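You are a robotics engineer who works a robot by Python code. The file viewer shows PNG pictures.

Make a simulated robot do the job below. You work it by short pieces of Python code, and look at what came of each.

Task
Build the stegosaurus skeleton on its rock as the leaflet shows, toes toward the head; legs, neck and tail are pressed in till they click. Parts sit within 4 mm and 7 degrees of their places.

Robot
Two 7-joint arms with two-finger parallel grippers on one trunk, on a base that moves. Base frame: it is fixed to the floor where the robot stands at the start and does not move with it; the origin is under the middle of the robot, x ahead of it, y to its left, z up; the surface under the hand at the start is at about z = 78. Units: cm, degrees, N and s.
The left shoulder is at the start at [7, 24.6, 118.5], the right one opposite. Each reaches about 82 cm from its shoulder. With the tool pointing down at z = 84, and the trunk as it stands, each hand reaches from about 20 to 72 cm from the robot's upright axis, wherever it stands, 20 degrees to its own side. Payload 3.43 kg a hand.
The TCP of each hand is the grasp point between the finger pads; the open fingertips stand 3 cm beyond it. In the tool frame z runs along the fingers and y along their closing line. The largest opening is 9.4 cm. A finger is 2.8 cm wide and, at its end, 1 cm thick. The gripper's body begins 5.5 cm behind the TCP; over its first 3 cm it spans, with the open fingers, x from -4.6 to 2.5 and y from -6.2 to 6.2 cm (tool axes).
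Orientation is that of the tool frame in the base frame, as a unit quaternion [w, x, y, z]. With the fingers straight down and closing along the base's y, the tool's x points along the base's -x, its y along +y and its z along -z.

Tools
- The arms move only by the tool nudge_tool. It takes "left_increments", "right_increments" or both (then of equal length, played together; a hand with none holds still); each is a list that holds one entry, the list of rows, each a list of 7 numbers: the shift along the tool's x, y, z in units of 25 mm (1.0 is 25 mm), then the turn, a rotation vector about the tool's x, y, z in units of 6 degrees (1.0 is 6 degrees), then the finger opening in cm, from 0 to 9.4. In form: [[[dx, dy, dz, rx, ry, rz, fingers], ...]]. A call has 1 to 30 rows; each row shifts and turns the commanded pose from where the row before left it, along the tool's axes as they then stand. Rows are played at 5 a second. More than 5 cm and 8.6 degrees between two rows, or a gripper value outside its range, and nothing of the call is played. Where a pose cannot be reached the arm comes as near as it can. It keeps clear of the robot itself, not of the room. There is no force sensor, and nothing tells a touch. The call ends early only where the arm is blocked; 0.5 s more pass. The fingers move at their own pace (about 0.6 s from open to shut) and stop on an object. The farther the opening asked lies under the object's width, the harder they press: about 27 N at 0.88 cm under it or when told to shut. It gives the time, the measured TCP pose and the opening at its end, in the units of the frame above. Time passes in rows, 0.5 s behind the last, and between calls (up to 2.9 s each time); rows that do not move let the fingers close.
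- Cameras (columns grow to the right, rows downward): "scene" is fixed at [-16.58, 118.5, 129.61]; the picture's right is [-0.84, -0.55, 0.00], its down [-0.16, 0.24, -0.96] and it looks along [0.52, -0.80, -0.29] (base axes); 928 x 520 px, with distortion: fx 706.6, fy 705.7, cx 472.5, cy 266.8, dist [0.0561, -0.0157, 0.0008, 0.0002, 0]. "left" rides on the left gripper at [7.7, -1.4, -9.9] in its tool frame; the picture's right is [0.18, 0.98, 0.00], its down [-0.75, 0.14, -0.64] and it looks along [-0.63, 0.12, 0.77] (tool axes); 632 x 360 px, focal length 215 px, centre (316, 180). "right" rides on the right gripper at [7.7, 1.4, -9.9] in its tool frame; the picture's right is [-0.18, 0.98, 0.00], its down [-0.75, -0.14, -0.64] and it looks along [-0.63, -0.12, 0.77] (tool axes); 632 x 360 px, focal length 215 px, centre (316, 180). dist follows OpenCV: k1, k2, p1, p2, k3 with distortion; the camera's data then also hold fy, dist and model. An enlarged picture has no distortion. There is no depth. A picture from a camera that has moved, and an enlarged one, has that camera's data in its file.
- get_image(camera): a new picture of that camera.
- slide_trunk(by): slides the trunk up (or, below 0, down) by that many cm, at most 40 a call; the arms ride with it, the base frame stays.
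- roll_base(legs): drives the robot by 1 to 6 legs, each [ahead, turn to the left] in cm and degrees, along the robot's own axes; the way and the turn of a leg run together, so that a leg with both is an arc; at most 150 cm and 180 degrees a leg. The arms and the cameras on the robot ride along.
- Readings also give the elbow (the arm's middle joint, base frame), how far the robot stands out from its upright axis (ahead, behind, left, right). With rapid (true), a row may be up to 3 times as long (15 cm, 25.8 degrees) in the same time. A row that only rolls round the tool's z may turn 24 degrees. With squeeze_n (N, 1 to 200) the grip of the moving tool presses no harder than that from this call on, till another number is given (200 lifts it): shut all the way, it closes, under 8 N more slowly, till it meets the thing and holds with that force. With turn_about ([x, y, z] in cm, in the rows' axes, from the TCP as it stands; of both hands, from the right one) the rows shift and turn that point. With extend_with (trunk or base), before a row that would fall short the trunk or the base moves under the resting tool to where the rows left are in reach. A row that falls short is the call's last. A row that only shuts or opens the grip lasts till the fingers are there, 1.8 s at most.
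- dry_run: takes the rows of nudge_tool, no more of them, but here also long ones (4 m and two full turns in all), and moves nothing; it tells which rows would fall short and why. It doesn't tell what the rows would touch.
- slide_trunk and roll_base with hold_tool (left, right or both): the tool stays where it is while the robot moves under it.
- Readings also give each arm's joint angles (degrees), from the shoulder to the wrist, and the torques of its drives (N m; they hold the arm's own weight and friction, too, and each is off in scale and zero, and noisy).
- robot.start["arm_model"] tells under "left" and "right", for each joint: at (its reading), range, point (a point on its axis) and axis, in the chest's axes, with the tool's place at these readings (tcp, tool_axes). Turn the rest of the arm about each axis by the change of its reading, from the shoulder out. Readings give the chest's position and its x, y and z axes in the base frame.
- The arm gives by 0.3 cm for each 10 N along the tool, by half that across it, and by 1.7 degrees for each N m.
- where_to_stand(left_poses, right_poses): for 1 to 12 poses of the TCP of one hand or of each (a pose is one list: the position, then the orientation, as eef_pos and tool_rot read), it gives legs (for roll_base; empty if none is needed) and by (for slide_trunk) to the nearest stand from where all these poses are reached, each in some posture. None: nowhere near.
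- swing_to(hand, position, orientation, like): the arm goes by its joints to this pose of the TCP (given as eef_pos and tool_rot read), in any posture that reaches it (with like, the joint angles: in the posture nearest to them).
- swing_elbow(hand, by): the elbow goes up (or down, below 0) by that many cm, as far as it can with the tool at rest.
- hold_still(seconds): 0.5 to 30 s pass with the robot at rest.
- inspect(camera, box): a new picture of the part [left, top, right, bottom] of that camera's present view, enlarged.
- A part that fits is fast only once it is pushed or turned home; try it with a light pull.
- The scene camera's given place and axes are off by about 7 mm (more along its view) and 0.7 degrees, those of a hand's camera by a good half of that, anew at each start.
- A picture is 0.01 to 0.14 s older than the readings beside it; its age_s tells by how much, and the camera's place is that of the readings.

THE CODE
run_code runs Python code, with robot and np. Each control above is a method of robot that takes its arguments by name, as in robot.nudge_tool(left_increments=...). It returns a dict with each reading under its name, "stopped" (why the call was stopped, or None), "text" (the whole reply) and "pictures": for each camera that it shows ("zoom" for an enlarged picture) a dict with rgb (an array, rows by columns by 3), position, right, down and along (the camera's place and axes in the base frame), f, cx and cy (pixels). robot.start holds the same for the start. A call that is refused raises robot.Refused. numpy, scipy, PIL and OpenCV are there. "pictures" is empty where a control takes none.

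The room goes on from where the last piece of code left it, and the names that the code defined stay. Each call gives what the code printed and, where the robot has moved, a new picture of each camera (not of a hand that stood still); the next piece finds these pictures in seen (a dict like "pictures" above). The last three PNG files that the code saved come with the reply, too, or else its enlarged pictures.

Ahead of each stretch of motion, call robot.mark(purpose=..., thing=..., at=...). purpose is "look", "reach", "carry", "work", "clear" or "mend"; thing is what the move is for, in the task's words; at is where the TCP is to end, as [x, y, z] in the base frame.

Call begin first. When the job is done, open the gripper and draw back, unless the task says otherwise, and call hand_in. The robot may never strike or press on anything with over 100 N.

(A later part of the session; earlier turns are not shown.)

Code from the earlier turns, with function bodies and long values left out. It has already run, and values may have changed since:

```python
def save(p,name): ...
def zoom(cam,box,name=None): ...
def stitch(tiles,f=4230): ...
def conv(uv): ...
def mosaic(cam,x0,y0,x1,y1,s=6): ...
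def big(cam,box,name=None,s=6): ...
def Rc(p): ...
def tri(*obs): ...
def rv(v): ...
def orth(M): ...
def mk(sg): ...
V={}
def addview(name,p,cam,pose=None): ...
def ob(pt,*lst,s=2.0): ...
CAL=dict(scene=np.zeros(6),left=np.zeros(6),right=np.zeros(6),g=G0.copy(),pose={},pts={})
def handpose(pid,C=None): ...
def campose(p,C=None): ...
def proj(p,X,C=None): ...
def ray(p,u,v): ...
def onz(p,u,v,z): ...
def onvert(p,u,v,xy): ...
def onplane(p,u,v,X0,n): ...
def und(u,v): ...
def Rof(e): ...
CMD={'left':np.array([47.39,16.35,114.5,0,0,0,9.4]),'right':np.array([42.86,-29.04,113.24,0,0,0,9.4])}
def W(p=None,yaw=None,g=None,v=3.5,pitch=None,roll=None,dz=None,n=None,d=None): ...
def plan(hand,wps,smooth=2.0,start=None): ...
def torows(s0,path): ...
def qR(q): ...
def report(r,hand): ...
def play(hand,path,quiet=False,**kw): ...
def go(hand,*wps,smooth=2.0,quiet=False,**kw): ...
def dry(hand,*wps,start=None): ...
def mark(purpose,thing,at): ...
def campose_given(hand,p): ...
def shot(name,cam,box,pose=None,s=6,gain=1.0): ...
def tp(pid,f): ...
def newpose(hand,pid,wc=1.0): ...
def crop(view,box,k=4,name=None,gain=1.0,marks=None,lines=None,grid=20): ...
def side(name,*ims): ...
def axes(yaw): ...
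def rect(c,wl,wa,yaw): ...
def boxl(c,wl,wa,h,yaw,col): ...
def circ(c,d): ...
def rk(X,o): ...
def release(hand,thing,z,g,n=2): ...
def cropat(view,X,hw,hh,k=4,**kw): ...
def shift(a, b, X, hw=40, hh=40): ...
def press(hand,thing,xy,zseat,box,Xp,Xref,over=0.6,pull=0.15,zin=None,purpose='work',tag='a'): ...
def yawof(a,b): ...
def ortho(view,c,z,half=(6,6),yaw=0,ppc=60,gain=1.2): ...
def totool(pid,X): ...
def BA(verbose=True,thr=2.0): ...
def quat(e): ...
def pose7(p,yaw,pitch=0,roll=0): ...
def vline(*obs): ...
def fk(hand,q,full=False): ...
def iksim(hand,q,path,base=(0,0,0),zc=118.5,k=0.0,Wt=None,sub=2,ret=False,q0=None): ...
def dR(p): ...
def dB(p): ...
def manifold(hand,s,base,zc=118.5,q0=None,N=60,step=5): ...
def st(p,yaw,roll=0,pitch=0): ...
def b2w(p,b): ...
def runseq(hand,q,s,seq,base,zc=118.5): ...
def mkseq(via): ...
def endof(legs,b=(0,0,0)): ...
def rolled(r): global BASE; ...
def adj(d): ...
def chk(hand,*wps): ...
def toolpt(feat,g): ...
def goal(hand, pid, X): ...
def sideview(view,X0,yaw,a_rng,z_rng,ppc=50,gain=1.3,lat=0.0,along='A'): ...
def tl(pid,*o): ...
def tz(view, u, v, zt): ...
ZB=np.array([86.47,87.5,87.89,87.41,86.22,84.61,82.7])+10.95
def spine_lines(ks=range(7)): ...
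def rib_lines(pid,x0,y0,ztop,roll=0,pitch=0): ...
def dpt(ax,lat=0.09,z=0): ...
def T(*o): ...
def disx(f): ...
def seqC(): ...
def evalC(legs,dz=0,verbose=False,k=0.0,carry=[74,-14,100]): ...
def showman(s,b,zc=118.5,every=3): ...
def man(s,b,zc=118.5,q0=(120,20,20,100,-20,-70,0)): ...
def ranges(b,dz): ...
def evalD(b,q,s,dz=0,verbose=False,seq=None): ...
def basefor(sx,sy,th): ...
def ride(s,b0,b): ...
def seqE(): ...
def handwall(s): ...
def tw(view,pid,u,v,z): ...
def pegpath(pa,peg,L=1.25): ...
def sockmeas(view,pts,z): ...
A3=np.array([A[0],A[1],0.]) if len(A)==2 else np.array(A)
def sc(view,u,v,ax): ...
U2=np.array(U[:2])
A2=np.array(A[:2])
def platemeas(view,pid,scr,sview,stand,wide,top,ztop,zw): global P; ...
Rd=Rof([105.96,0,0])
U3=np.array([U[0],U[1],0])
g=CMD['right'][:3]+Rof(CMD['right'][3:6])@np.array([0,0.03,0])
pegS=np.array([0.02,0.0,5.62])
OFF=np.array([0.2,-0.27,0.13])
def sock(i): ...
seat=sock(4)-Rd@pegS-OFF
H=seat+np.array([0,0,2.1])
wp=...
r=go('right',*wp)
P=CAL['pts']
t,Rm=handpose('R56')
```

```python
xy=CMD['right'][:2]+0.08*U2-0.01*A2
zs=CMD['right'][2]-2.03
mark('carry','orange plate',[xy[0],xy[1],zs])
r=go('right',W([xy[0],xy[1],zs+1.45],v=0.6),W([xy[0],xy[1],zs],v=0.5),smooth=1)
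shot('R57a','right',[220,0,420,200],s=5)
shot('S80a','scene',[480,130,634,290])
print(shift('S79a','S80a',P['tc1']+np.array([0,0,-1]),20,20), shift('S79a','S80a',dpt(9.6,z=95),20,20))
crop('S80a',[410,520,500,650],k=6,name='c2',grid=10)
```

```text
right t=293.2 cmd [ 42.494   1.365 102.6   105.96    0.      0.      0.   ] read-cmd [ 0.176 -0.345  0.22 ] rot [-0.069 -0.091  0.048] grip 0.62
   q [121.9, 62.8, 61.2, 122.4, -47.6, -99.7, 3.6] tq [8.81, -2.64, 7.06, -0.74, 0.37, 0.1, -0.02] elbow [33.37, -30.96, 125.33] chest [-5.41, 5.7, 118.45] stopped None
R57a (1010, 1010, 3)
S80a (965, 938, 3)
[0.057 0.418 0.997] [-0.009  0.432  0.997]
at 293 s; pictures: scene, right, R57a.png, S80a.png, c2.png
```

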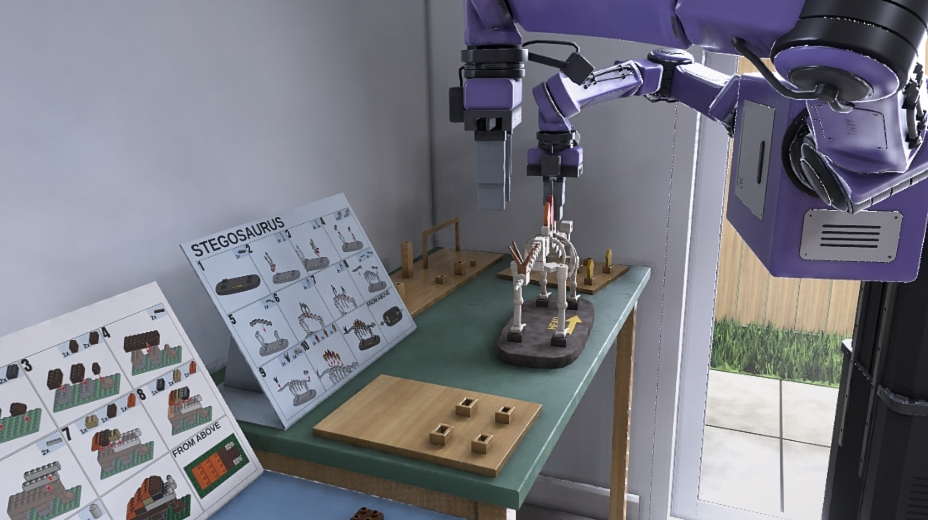

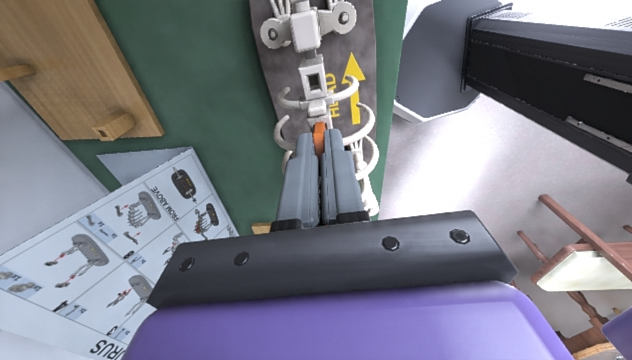

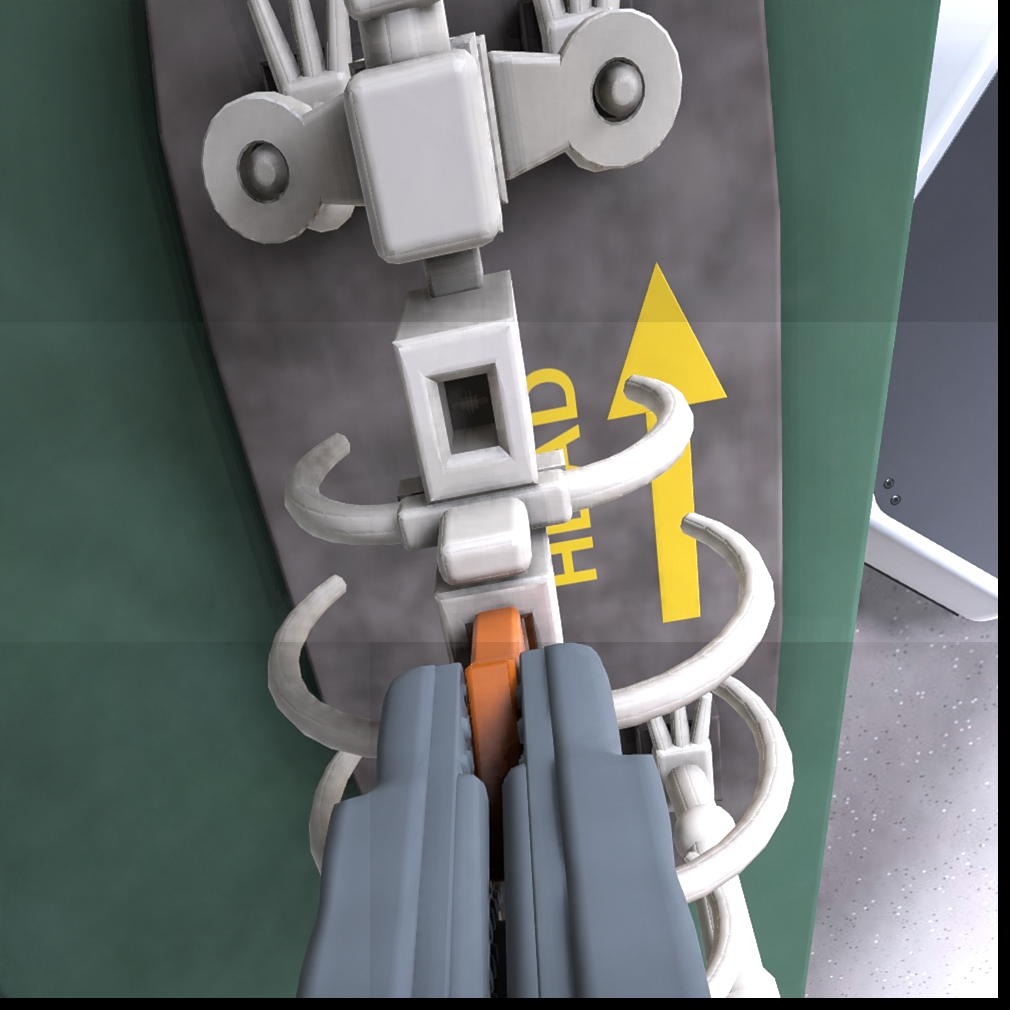

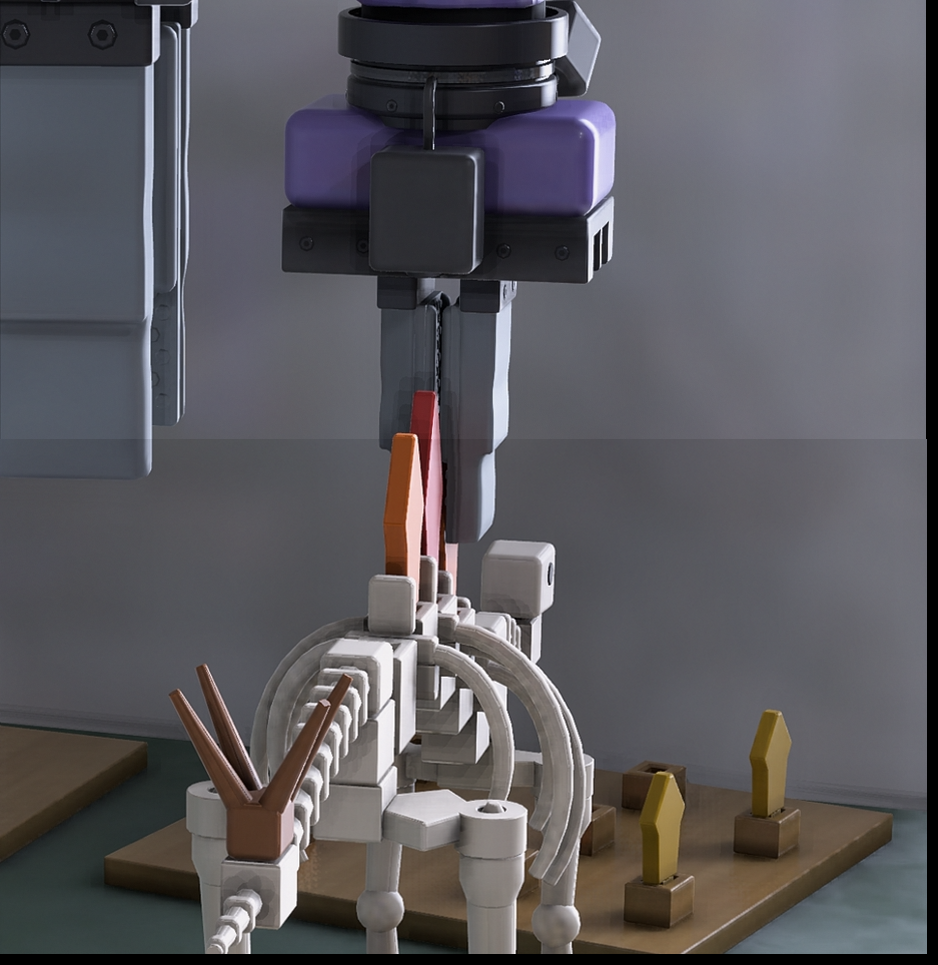

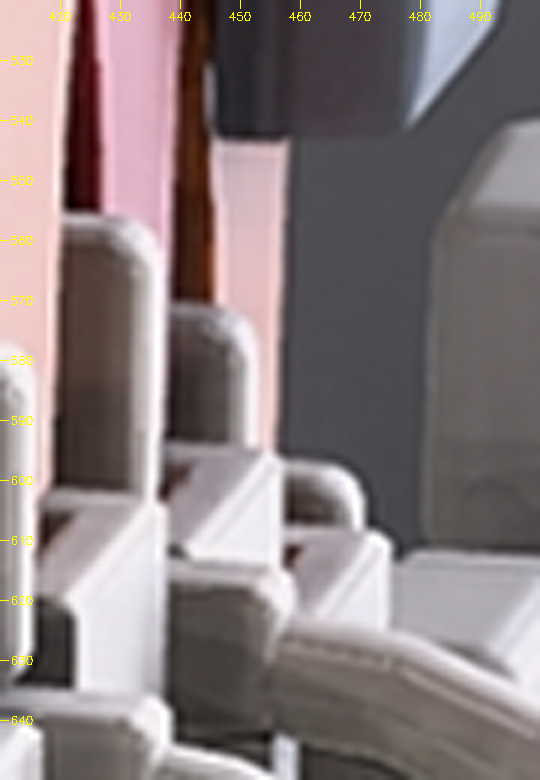

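```python
OFFP=np.array([0.14,-0.2,0.09])
G=np.array([46.17,-35.42,86.15])-OFFP
c=CMD['right'].copy()
wpA=[W(g=2.4,n=2),W([c[0],c[1]-0.05,104.3],v=1.5),W([c[0]+0.3,c[1]-1.0,106.3],v=2.4)]
wpB=[W([48,-15,104],yaw=99,v=4.0),W([47,-28,97],yaw=92,v=4.2),W([G[0],G[1]+0.3,91.5],yaw=90.2,v=3.4),W([G[0],G[1],88.8],v=2.0),W(G,v=1.2)]
chk('right',*(wpA+wpB)); pa=plan('right',wpA+wpB); print(np.round([handwall(s) for s in pa],1)); print(pa[:,:3].round(1).tolist() if hasattr(pa,'round') else np.round(np.array(pa)[:,:3],1).tolist())
```

```text
path [ 134.  123.   44.  104.  -79. -108.  -42.] minmargin [ 36.  24.  85.  21.  85.  42. 130.] elbow [ 13. -41. 107.] wall 13.2 zmin 107.0 err 0.0
[40.5 40.5 40.5 40.2 38.9 35.9 32.1 28.3 24.5 20.8 17.2 13.7 10.5  7.8  5.6  4.4  4.2  4.1  4.1  4.1]
[[42.5, 1.4, 102.6], [42.5, 1.4, 102.6], [42.5, 1.4, 103.0], [42.6, 1.1, 104.2], [43.0, -0.2, 105.5], [44.0, -3.1, 105.8], [45.2, -6.8, 105.2], [46.5, -10.6, 104.7], [47.5, -14.3, 103.9], [47.7, -18.0, 102.4], [47.5, -21.7, 100.4], [47.2, -25.3, 98.4], [46.9, -28.6, 96.4], [46.5, -31.4, 94.3], [46.2, -33.7, 92.2], [46.0, -35.0, 90.2], [46.0, -35.2, 88.6], [46.0, -35.2, 87.3], [46.0, -35.2, 86.4], [46.0, -35.2, 86.1]]
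at 293 s; pictures: none, as the robot has not moved
```

```python
mark('clear','orange plate',[c[0]+0.3,c[1]-1.0,106.3])
r=go('right',*wpA,smooth=1)
mark('reach','yellow plate',list(G))
r=go('right',*wpB)
newpose('right','R58')
shot('R58a','right',[240,60,400,220],pose='R58')
shot('S81a','scene',[520,160,674,290])
```

```text
right t=295.7 cmd [ 42.794   0.365 106.3   105.96    0.      0.      2.4  ] read-cmd [ 0.206 -0.135  0.09 ] rot [-0.069 -0.091  0.3  ] grip 2.37
   q [124.8, 64.8, 63.8, 121.8, -41.3, -106.3, 4.7] tq [9.86, -3.13, 8.39, -1.97, 0.0, -0.02, -0.04] elbow [32.84, -31.79, 125.97] chest [-5.66, 5.57, 118.75] stopped None
right t=299.4 cmd [ 46.03 -35.22  86.06  90.2    0.     0.     2.4 ] read-cmd [ 0.36 -0.32  0.08] rot [-0.324  0.162  0.448] grip 2.37
   q [130.0, 120.6, 44.9, 103.2, -78.5, -103.9, -43.1] tq [3.62, -8.19, 8.33, 1.87, -0.1, 0.03, -0.12] elbow [13.74, -41.24, 108.57] chest [-5.65, 5.56, 118.75] stopped None
R58 cam-cmd [ 0.279 -0.496  0.06 ] read-cmd [ 0.36 -0.32  0.08] rot [-0.364  0.202  0.417]
R58a (970, 970, 3)
S81a (786, 938, 3)
at 299 s; pictures: scene, right, R58a.png, S81a.png
```

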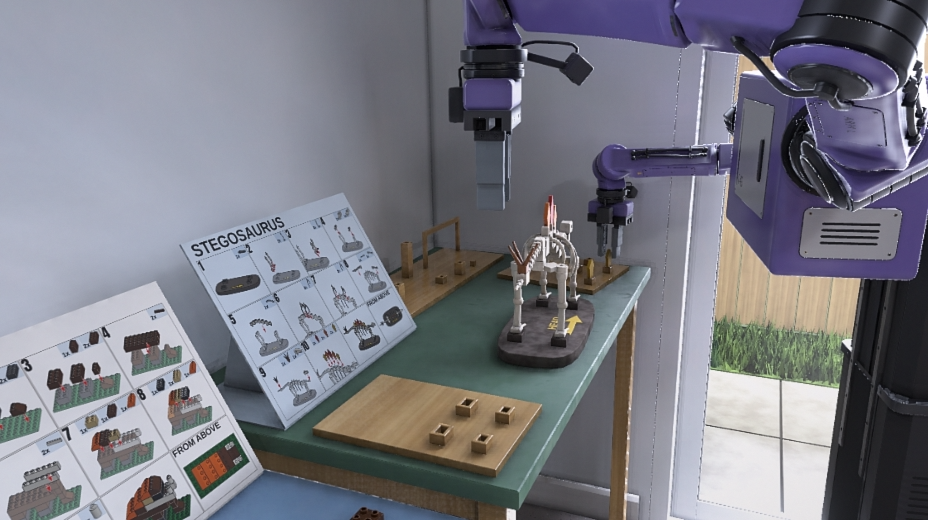

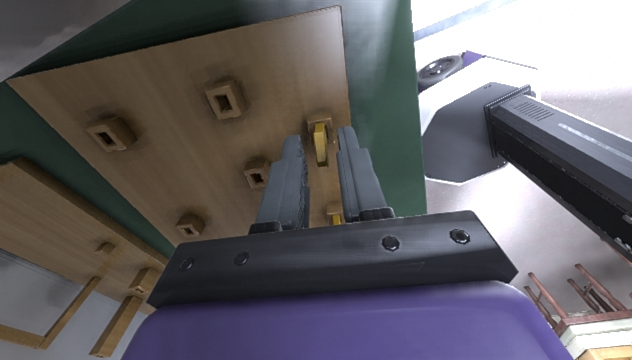

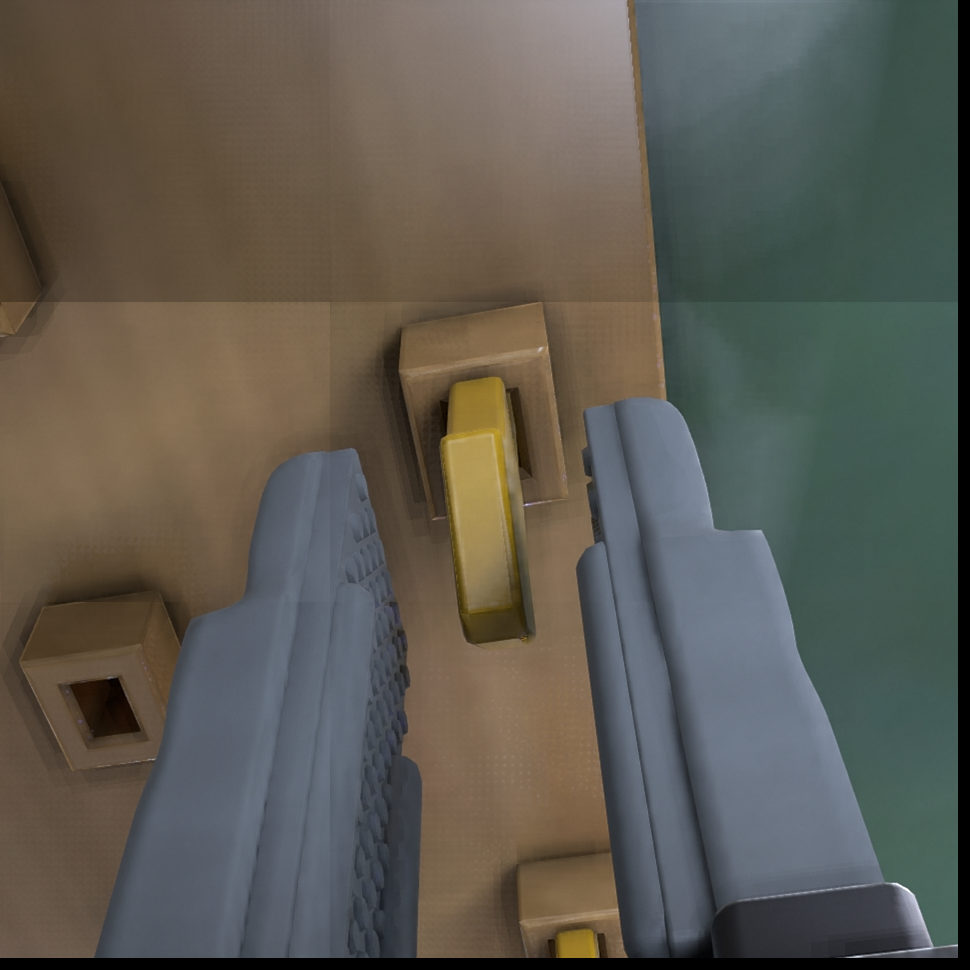

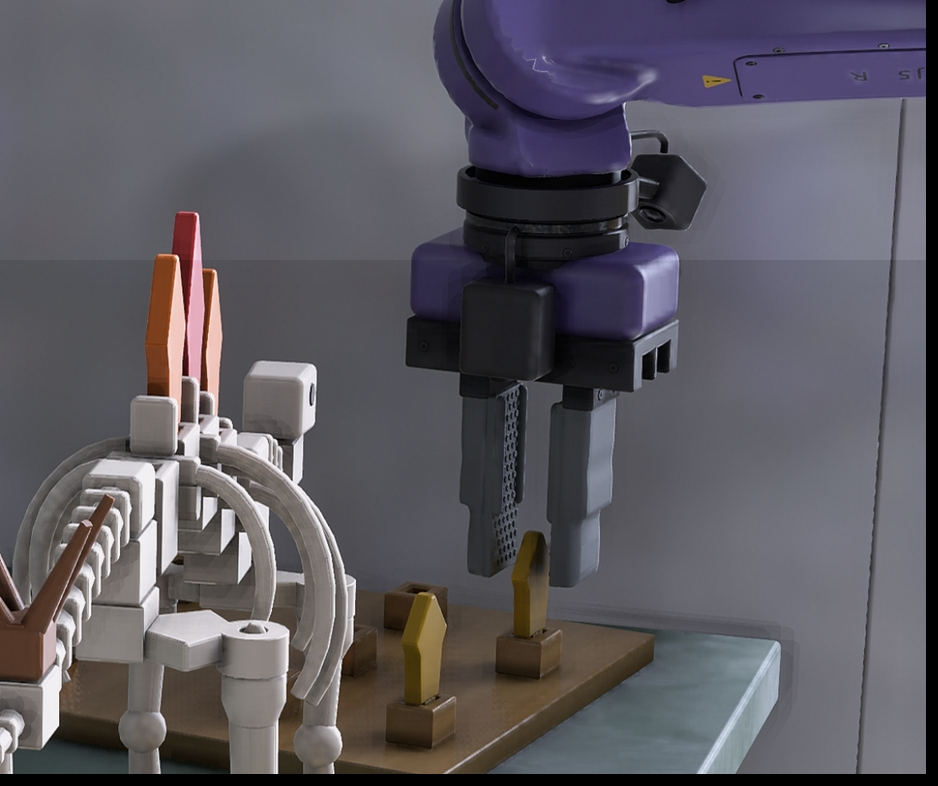

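```python
S=[tz('R58a',u,v,5.47) for u,v in [(399,372),(548,345),(568,497)]]; print(np.round(S,2),(S[0]+S[2])/2)
g=CMD['right'][:3]+Rof(CMD['right'][3:6])@np.array([0,0.02,0])
pegS=np.array([((S[0]+S[2])/2)[0],0.0,5.35])
OFF=np.array([0.17,-0.27,0.13])
seat=sock(1)-Rd@pegS-OFF; H=seat+np.array([0,0,2.1]); print(sock(1),seat)
r=go('right',W(g,g=1.3,n=2),W(g=0,n=1),W(n=2),smooth=1)
c=CMD['right'].copy()
wp=[W(dz=2.0,v=1.0),W([c[0]+0.5,c[1]+1.5,94],v=3.3),W([51.5,-17,103],yaw=99,v=4.3),W(H+U3*5.5+A3*0.8+[0,0,1.9],yaw=105.96,v=4.3),W(H+[0,0,1.6],v=2.2),W(H,v=0.8)]
pa=plan('right',wp); pp=np.array([rk(p,dpt(0)) for p in pegpath(pa,pegS)]); print(len(pa),pp.round(1).tolist())
chk('right',*wp)
```

```text
[[ 1.07 -0.92  5.47]
 [ 1.08  0.96  5.47]
 [-1.09  0.93  5.47]] [-0.009  0.003  5.47 ]
[39.987 10.276 98.39 ] [ 39.819  10.537 103.61 ]
right t=301.1 cmd [ 46.01 -35.22  86.06  90.2    0.     0.     0.  ] read-cmd [ 0.2  -0.16  0.19] rot [-0.324  0.162  0.448] grip 0.59
   q [129.9, 120.6, 45.0, 103.2, -78.4, -104.0, -43.0] tq [2.69, -8.66, 8.69, 2.27, -0.03, -0.01, -0.06] elbow [13.74, -41.24, 108.57] chest [-5.66, 5.56, 118.75] stopped None
22 [[-6.7, 48.9, 79.8], [-6.7, 48.9, 80.6], [-6.5, 48.8, 82.1], [-6.2, 48.2, 84.7], [-5.2, 46.8, 87.5], [-3.5, 44.1, 89.7], [-1.5, 41.0, 91.6], [0.5, 37.8, 93.6], [2.4, 34.5, 95.4], [3.6, 30.8, 96.7], [4.0, 26.7, 97.5], [4.3, 22.5, 98.2], [4.6, 18.4, 98.9], [4.8, 14.2, 99.5], [5.1, 10.0, 100.2], [5.1, 6.2, 100.8], [4.1, 4.0, 101.0], [2.1, 3.5, 101.0], [0.5, 3.3, 100.7], [-0.0, 3.2, 100.0], [-0.0, 3.2, 99.4], [-0.0, 3.2, 99.2]]
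   path [124.  43.  63. 116. -41. -93.  10.] minmargin [ 40.  26.  83.  28.  86.  46. 129.] elbow [ 36. -22. 131.] wall 13.2 zmin 109.0 err 0.0
at 301 s; pictures: scene, right
```

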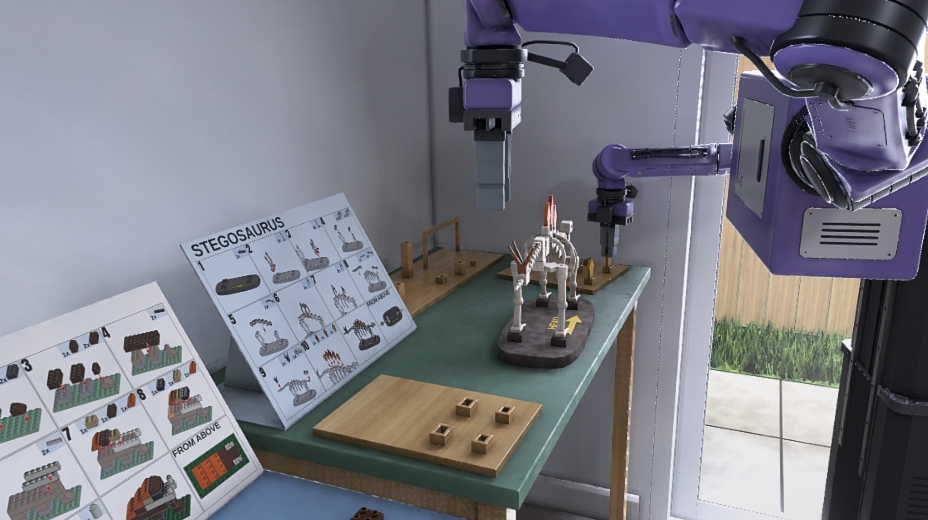

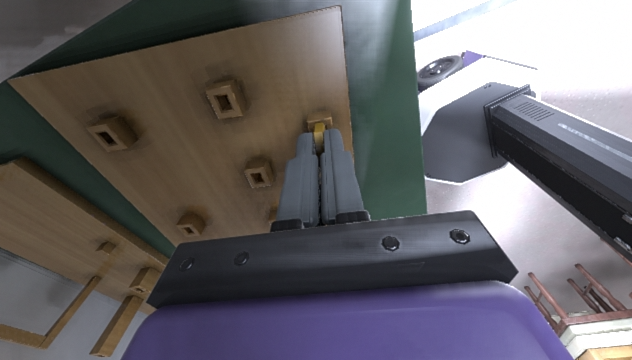

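```python
mark('carry','yellow plate',list(seat))
r=go('right',*wp)
newpose('right','R59')
shot('R59a','right',[220,0,420,200],pose='R59',s=5)
shot('S82a','scene',[480,130,634,290])
```

```text
right t=305.9 cmd [ 39.819  10.537 105.71  105.96    0.      0.      0.   ] read-cmd [ 0.231 -0.137  0.25 ] rot [0.    0.    0.048] grip 0.59
   q [124.7, 43.2, 63.0, 115.5, -40.1, -93.6, 10.0] tq [11.33, -1.47, 8.0, -2.92, -0.05, 0.04, -0.09] elbow [36.16, -22.18, 130.57] chest [-5.49, 5.74, 118.61] stopped None
R59 cam-cmd [ 0.117 -0.364  0.108] read-cmd [ 0.231 -0.137  0.25 ] rot [-0.043 -0.003  0.037]
R59a (1010, 1010, 3)
S82a (965, 938, 3)
at 306 s; pictures: scene, right, R59a.png, S82a.png
```

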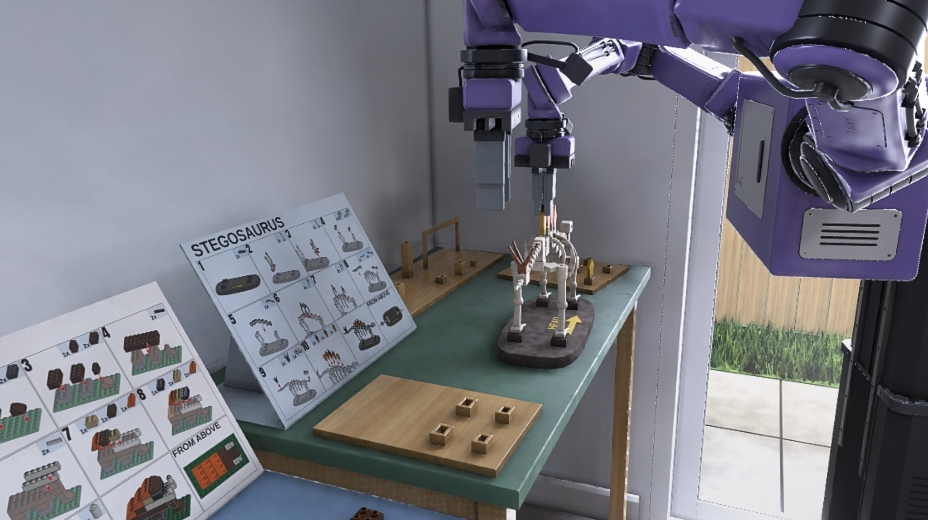

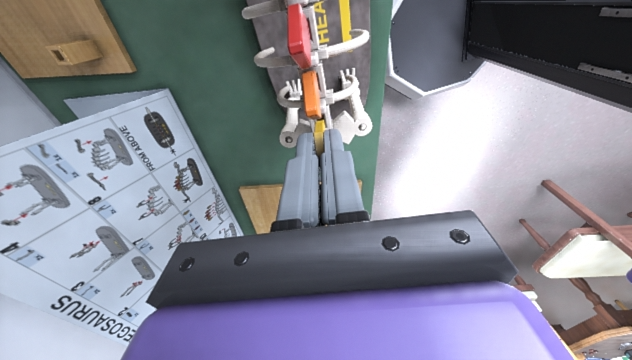

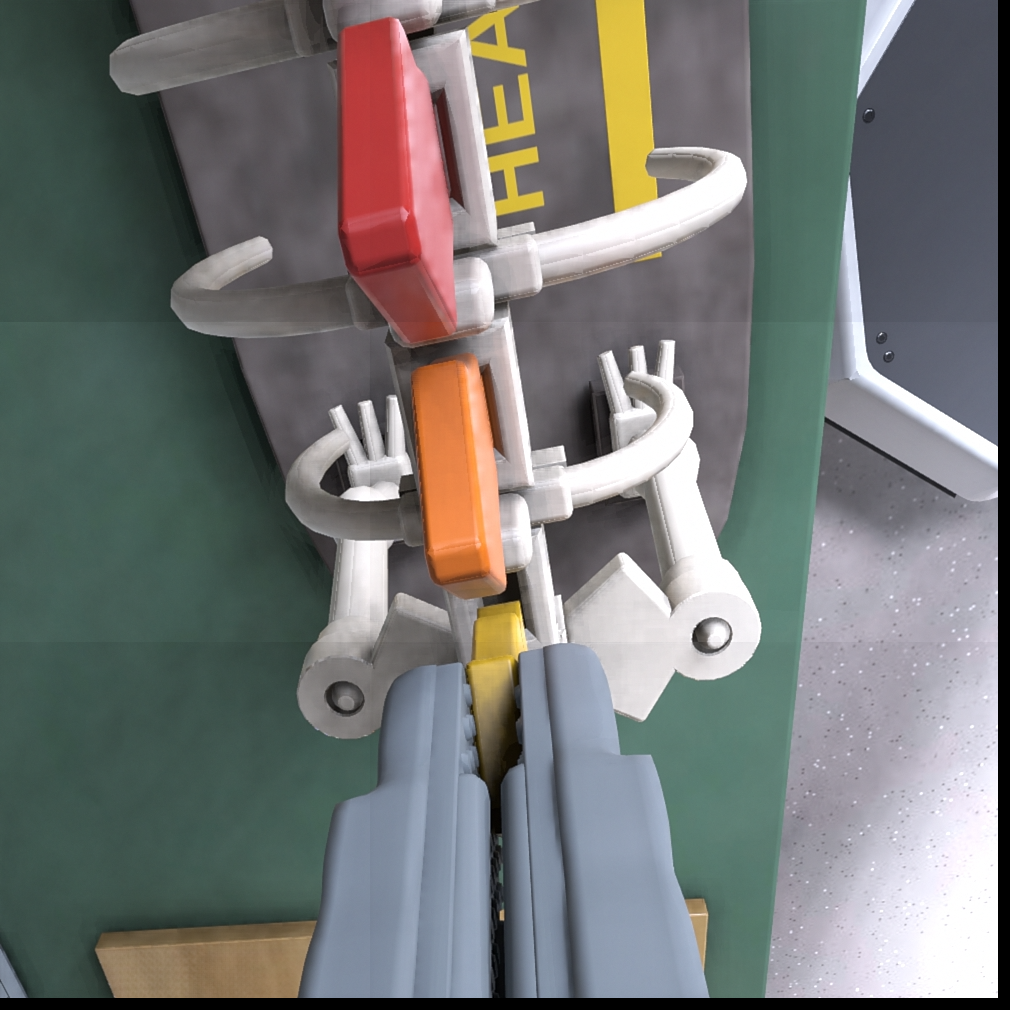

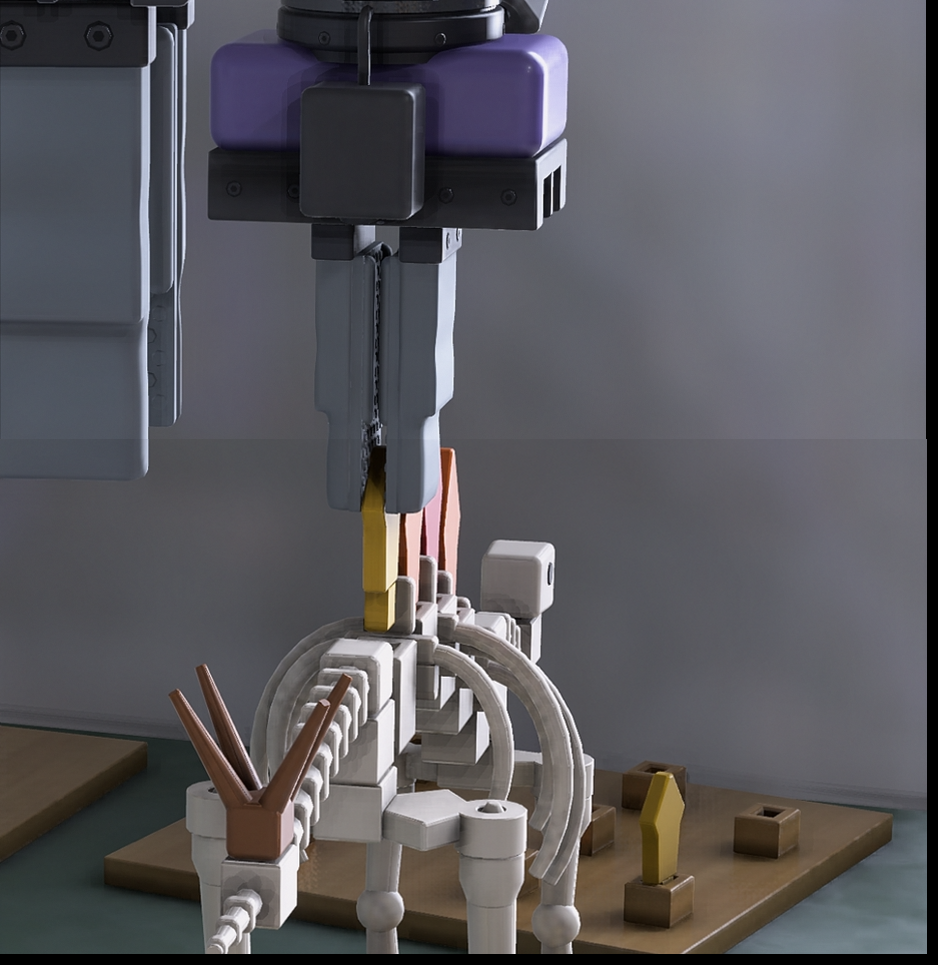

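```python
ob('pHN',('R59a',713,635)); ob('pHF',('R59a',344,698)); ob('aB2',('R59a',661,257))
for k,uv in zip(['b1','b2','b3','b4'],[(234,188),(294,191),(446,194),(509,197)]): ob('T:R59:'+k,('S82a',)+uv)
BA(verbose=False);P=CAL['pts']; t,Rm=handpose('R59'); print(t,t-CMD['right'][:3])
print('peg',rk(t+Rm@pegS,dpt(0)))
print('peg front-bottom',[rk(t+Rm@tz('R59a',u,v,6.6),dpt(0)).round(2) for u,v in [(478,609),(520,601)]])
print('d2 near corners',[rk(onz(V['R59a'],u,v,98.72),dpt(0)).round(2) for u,v in [(510,317),(534,484)]])
print('scene: peg',sc('S82a',380,610,3.23),'shoulder rear',sc('S82a',374,592,2.43),'d1 front-near',sc('S82a',417,642,4.4))
crop('S82a',[340,560,440,680],k=6,name='c2',grid=10)
crop('R59a',[440,540,580,680],k=6,name='c1',grid=10)
```

```text
out ('L1a', 'hipc', 745, 483, 2.0) [3.765 1.438]
  out ('L11b', 'pFN', 208, 94, 2.0) [1.063 4.357]
  out ('R2b', 'pHN', 608, 290, 2.0) [-0.357 -4.678]
  out ('R9a', 'd3', 406, 524, 2.0) [ 1.627 -3.992]
  out ('R13a', 'pFF', 123, 35, 2.0) [ 1.412 -5.106]
  out ('S60a', 'nS', 520, 613, 2.0) [-4.077 -0.2  ]
  out ('R40b', 'pHN', 683, 103, 2.0) [-0.175  7.118]
[ 39.911  10.368 105.864] [ 0.091 -0.169  0.154]
peg [ -0.082   3.114 100.514]
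peg front-bottom [array([ 0.26,  3.58, 99.26]), array([-0.43,  3.59, 99.26])]
d2 near corners [array([-0.94,  7.54, 98.72]), array([-0.92,  5.19, 98.72])]
scene: peg [-0.03  3.23 99.52] shoulder rear [ -0.01   2.43 100.26] d1 front-near [-0.93  4.4  98.32]
at 306 s; pictures: c2.png, c1.png
```

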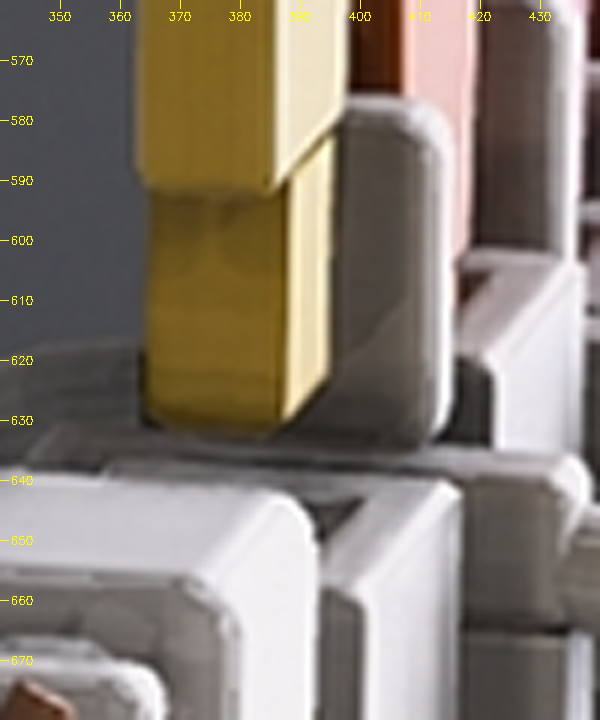

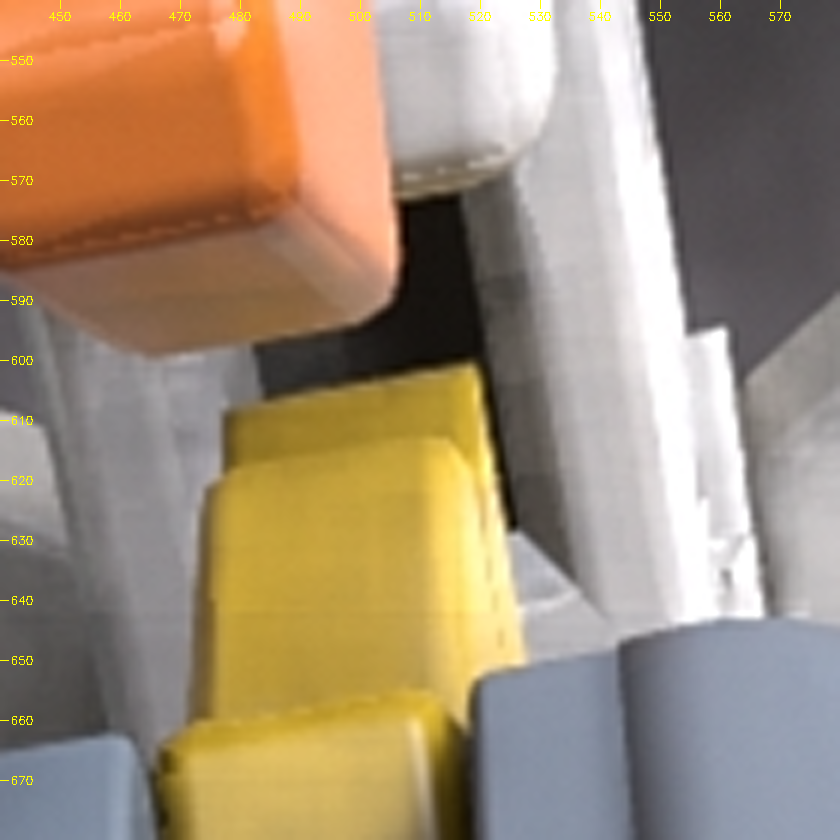

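```python
xy=CMD['right'][:2]+0.02*U2+0.05*A2
zs=CMD['right'][2]-1.96
mark('carry','yellow plate',[xy[0],xy[1],zs])
r=go('right',W([xy[0],xy[1],zs+1.4],v=0.6),W([xy[0],xy[1],zs],v=0.48),smooth=1)
shot('R60a','right',[220,0,420,200],s=5)
shot('S83a','scene',[480,130,634,290])
print(shift('S82a','S83a',P['tc1']+np.array([0,0,-1]),20,20), shift('S82a','S83a',dpt(9.6,z=95),20,20))
crop('S83a',[340,540,440,680],k=6,name='c2',grid=10)
```

```text
right t=307.2 cmd [ 39.852  10.495 103.75  105.96    0.      0.      0.   ] read-cmd [ 0.108 -0.145  0.25 ] rot [ 0.022 -0.16   0.048] grip 0.59
   q [123.0, 43.1, 61.8, 116.1, -43.4, -91.0, 9.5] tq [11.09, -1.59, 6.88, -2.03, 0.08, 0.16, -0.06] elbow [36.39, -22.28, 129.77] chest [-5.54, 5.73, 118.62] stopped None
R60a (1010, 1010, 3)
S83a (965, 938, 3)
[0.999 0.266 0.997] [ 0.604 -0.059  0.986]
at 307 s; pictures: scene, right, R60a.png, S83a.png, c2.png
```

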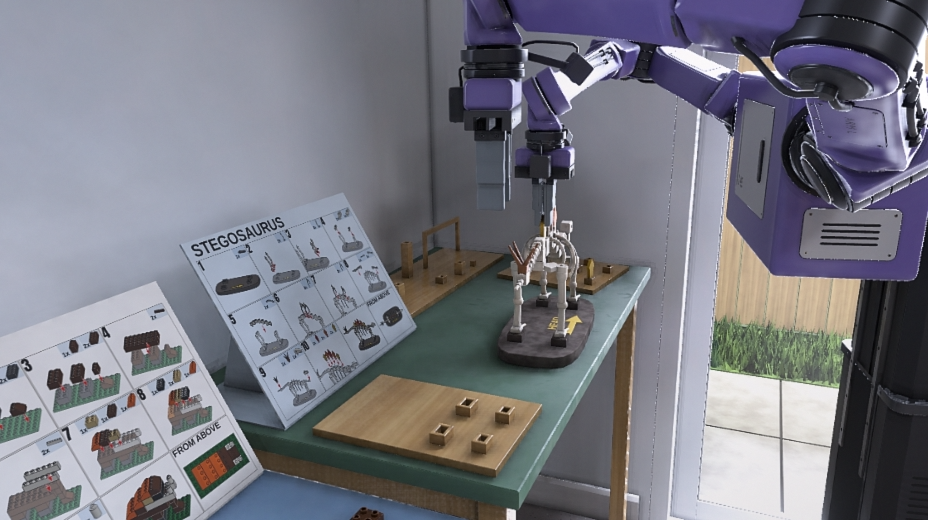

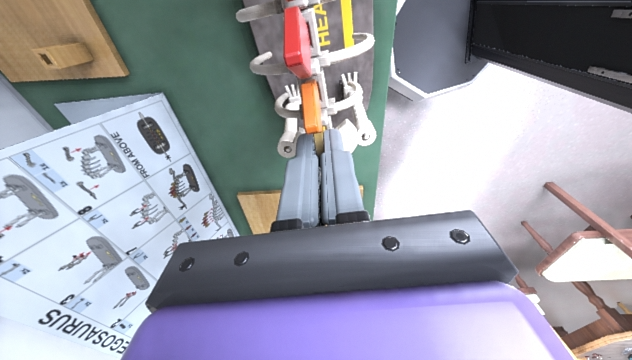

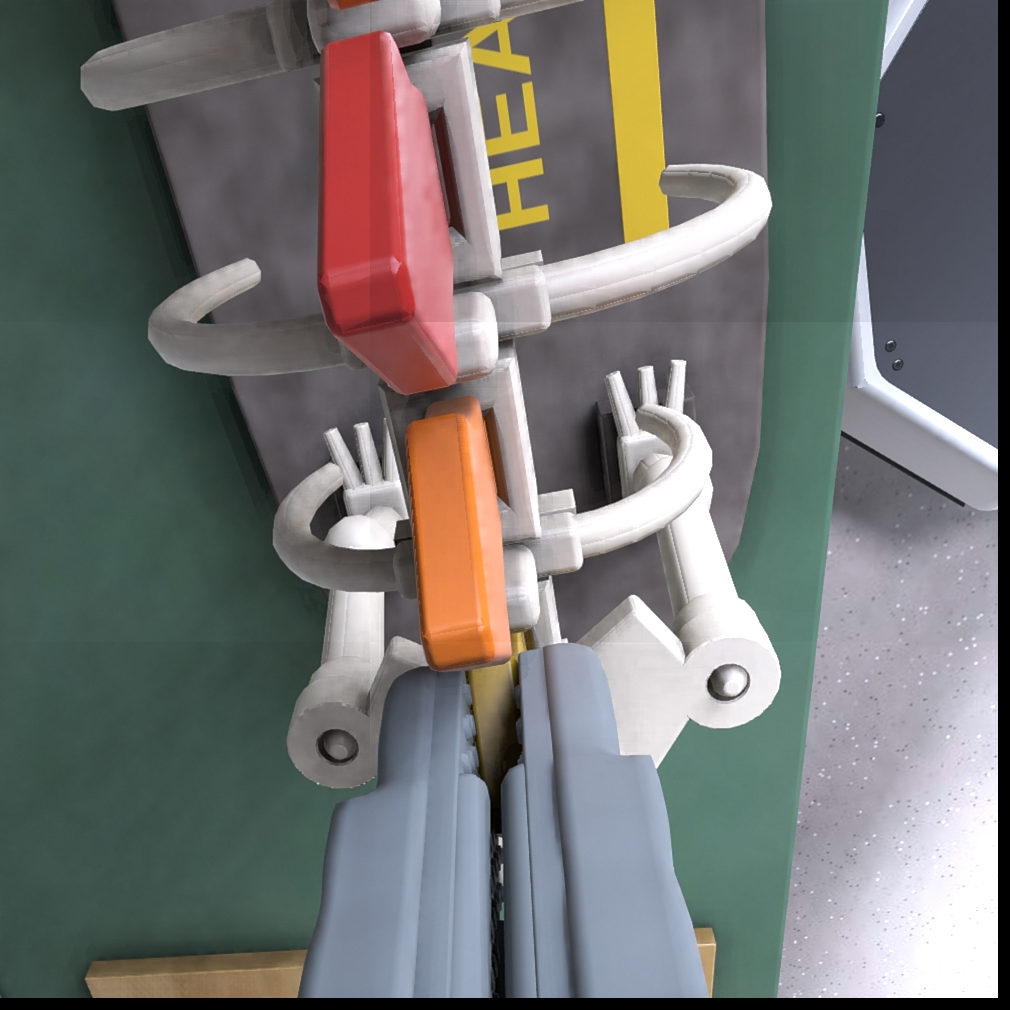

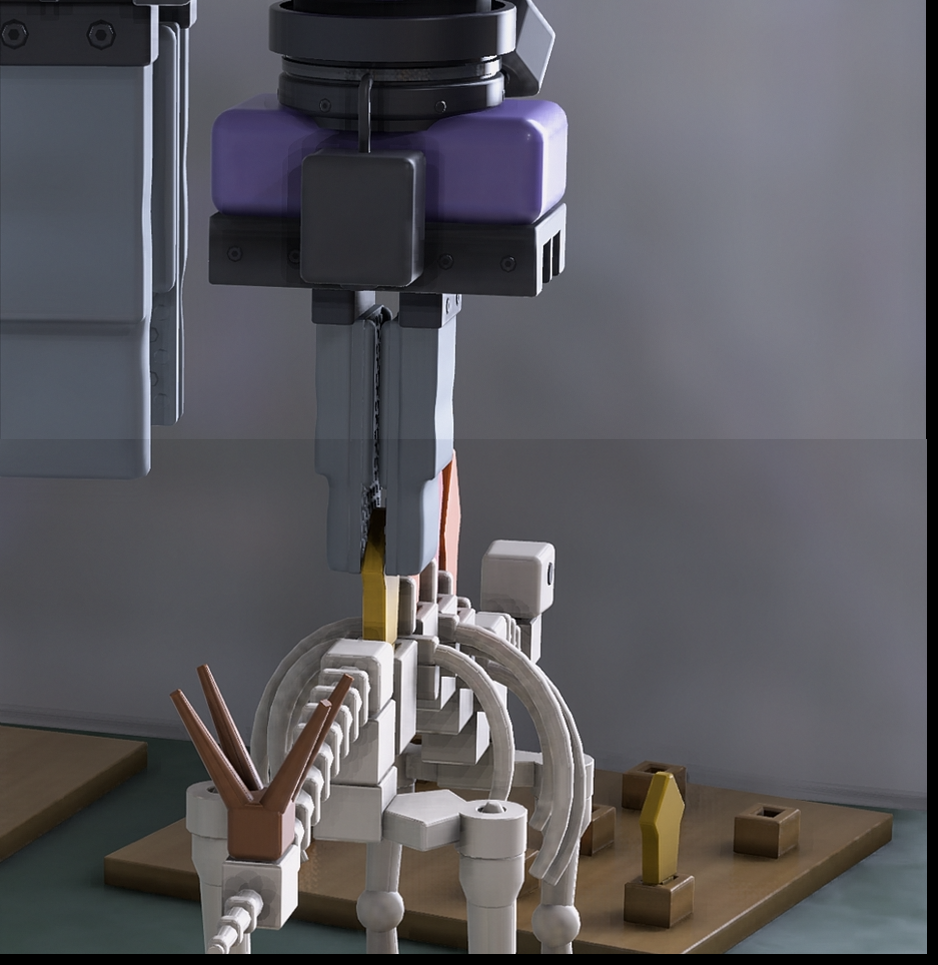

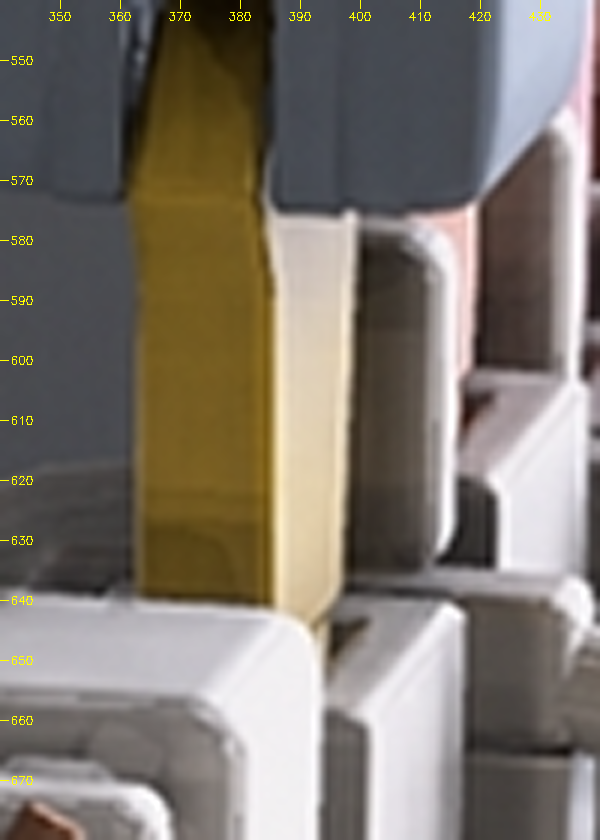

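```python
OFFP=np.array([0.16,-0.2,0.09])
G=np.array([46.19,-24.94,86.15])-OFFP
c=CMD['right'].copy()
wpA=[W(g=2.4,n=2),W([c[0],c[1],105.7],v=1.5),W([c[0]+0.3,c[1],108.6],v=2.9)]
wpB=[W([46,1,108.6],yaw=104,v=3.6),W([50.5,-14,103],yaw=96,v=4.3),W([47.2,-24,95.5],yaw=90.2,v=4),W([G[0],G[1],89.5],v=2.6),W(G,v=1.2)]
chk('right',*(wpA+wpB)); pa=np.array(plan('right',wpA+wpB)); print([rk(p[:3]+OFF,dpt(0)).round(1).tolist() for p in pa])
```

```text
path [129. 109.  36. 113. -79. -96. -26.] minmargin [ 39.  37.  84.  27.  85.  50. 146.] elbow [ 18. -41. 112.] wall 13.3 zmin 112.0 err 0.0
[[-0.0, 3.3, 103.9], [-0.0, 3.3, 103.9], [-0.0, 3.3, 104.2], [0.0, 3.3, 105.5], [0.3, 3.7, 107.4], [0.9, 5.7, 108.6], [1.8, 9.0, 108.7], [2.7, 12.4, 108.6], [3.2, 16.1, 107.9], [3.4, 20.1, 106.6], [3.4, 24.1, 105.2], [3.3, 28.0, 103.6], [2.3, 31.2, 101.8], [0.6, 34.0, 99.5], [-1.1, 36.5, 97.2], [-2.4, 38.2, 94.8], [-3.2, 38.7, 92.4], [-3.6, 38.8, 90.2], [-3.8, 38.9, 88.6], [-3.8, 38.9, 87.4], [-3.8, 38.9, 86.5], [-3.8, 38.9, 86.2]]
at 307 s; pictures: none, as the robot has not moved
```

```python
mark('clear','yellow plate',[c[0]+0.3,c[1],108.6])
r=go('right',*wpA,smooth=1)
mark('reach','yellow plate',list(G))
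r=go('right',*wpB)
newpose('right','R61')
shot('R61a','right',[240,60,400,220],pose='R61')
shot('S84a','scene',[500,160,654,290])
```

```text
right t=309.1 cmd [ 40.152  10.495 108.6   105.96    0.      0.      2.4  ] read-cmd [ 0.028 -0.285  0.04 ] rot [-0.252  0.047 -0.021] grip 2.36
   q [128.0, 43.0, 63.7, 113.7, -34.8, -97.5, 9.7] tq [12.37, -1.51, 7.97, -3.2, 0.07, -0.13, -0.14] elbow [35.03, -23.02, 131.46] chest [-5.49, 5.72, 118.46] stopped None
right t=313.1 cmd [ 46.03 -24.74  86.06  90.2    0.     0.     2.4 ] read-cmd [ 0.3  -0.34  0.21] rot [-0.406  0.242  0.448] grip 2.36
   q [125.9, 107.7, 38.1, 113.0, -78.2, -94.5, -26.7] tq [4.94, -7.06, 8.34, 1.37, -0.1, 0.03, -0.06] elbow [18.21, -41.65, 112.75] chest [-5.49, 5.66, 118.78] stopped None
R61 cam-cmd [ 0.248 -0.358  0.184] read-cmd [ 0.3  -0.34  0.21] rot [-0.384  0.285  0.443]
R61a (970, 970, 3)
S84a (786, 938, 3)
at 313 s; pictures: scene, right, R61a.png, S84a.png
```

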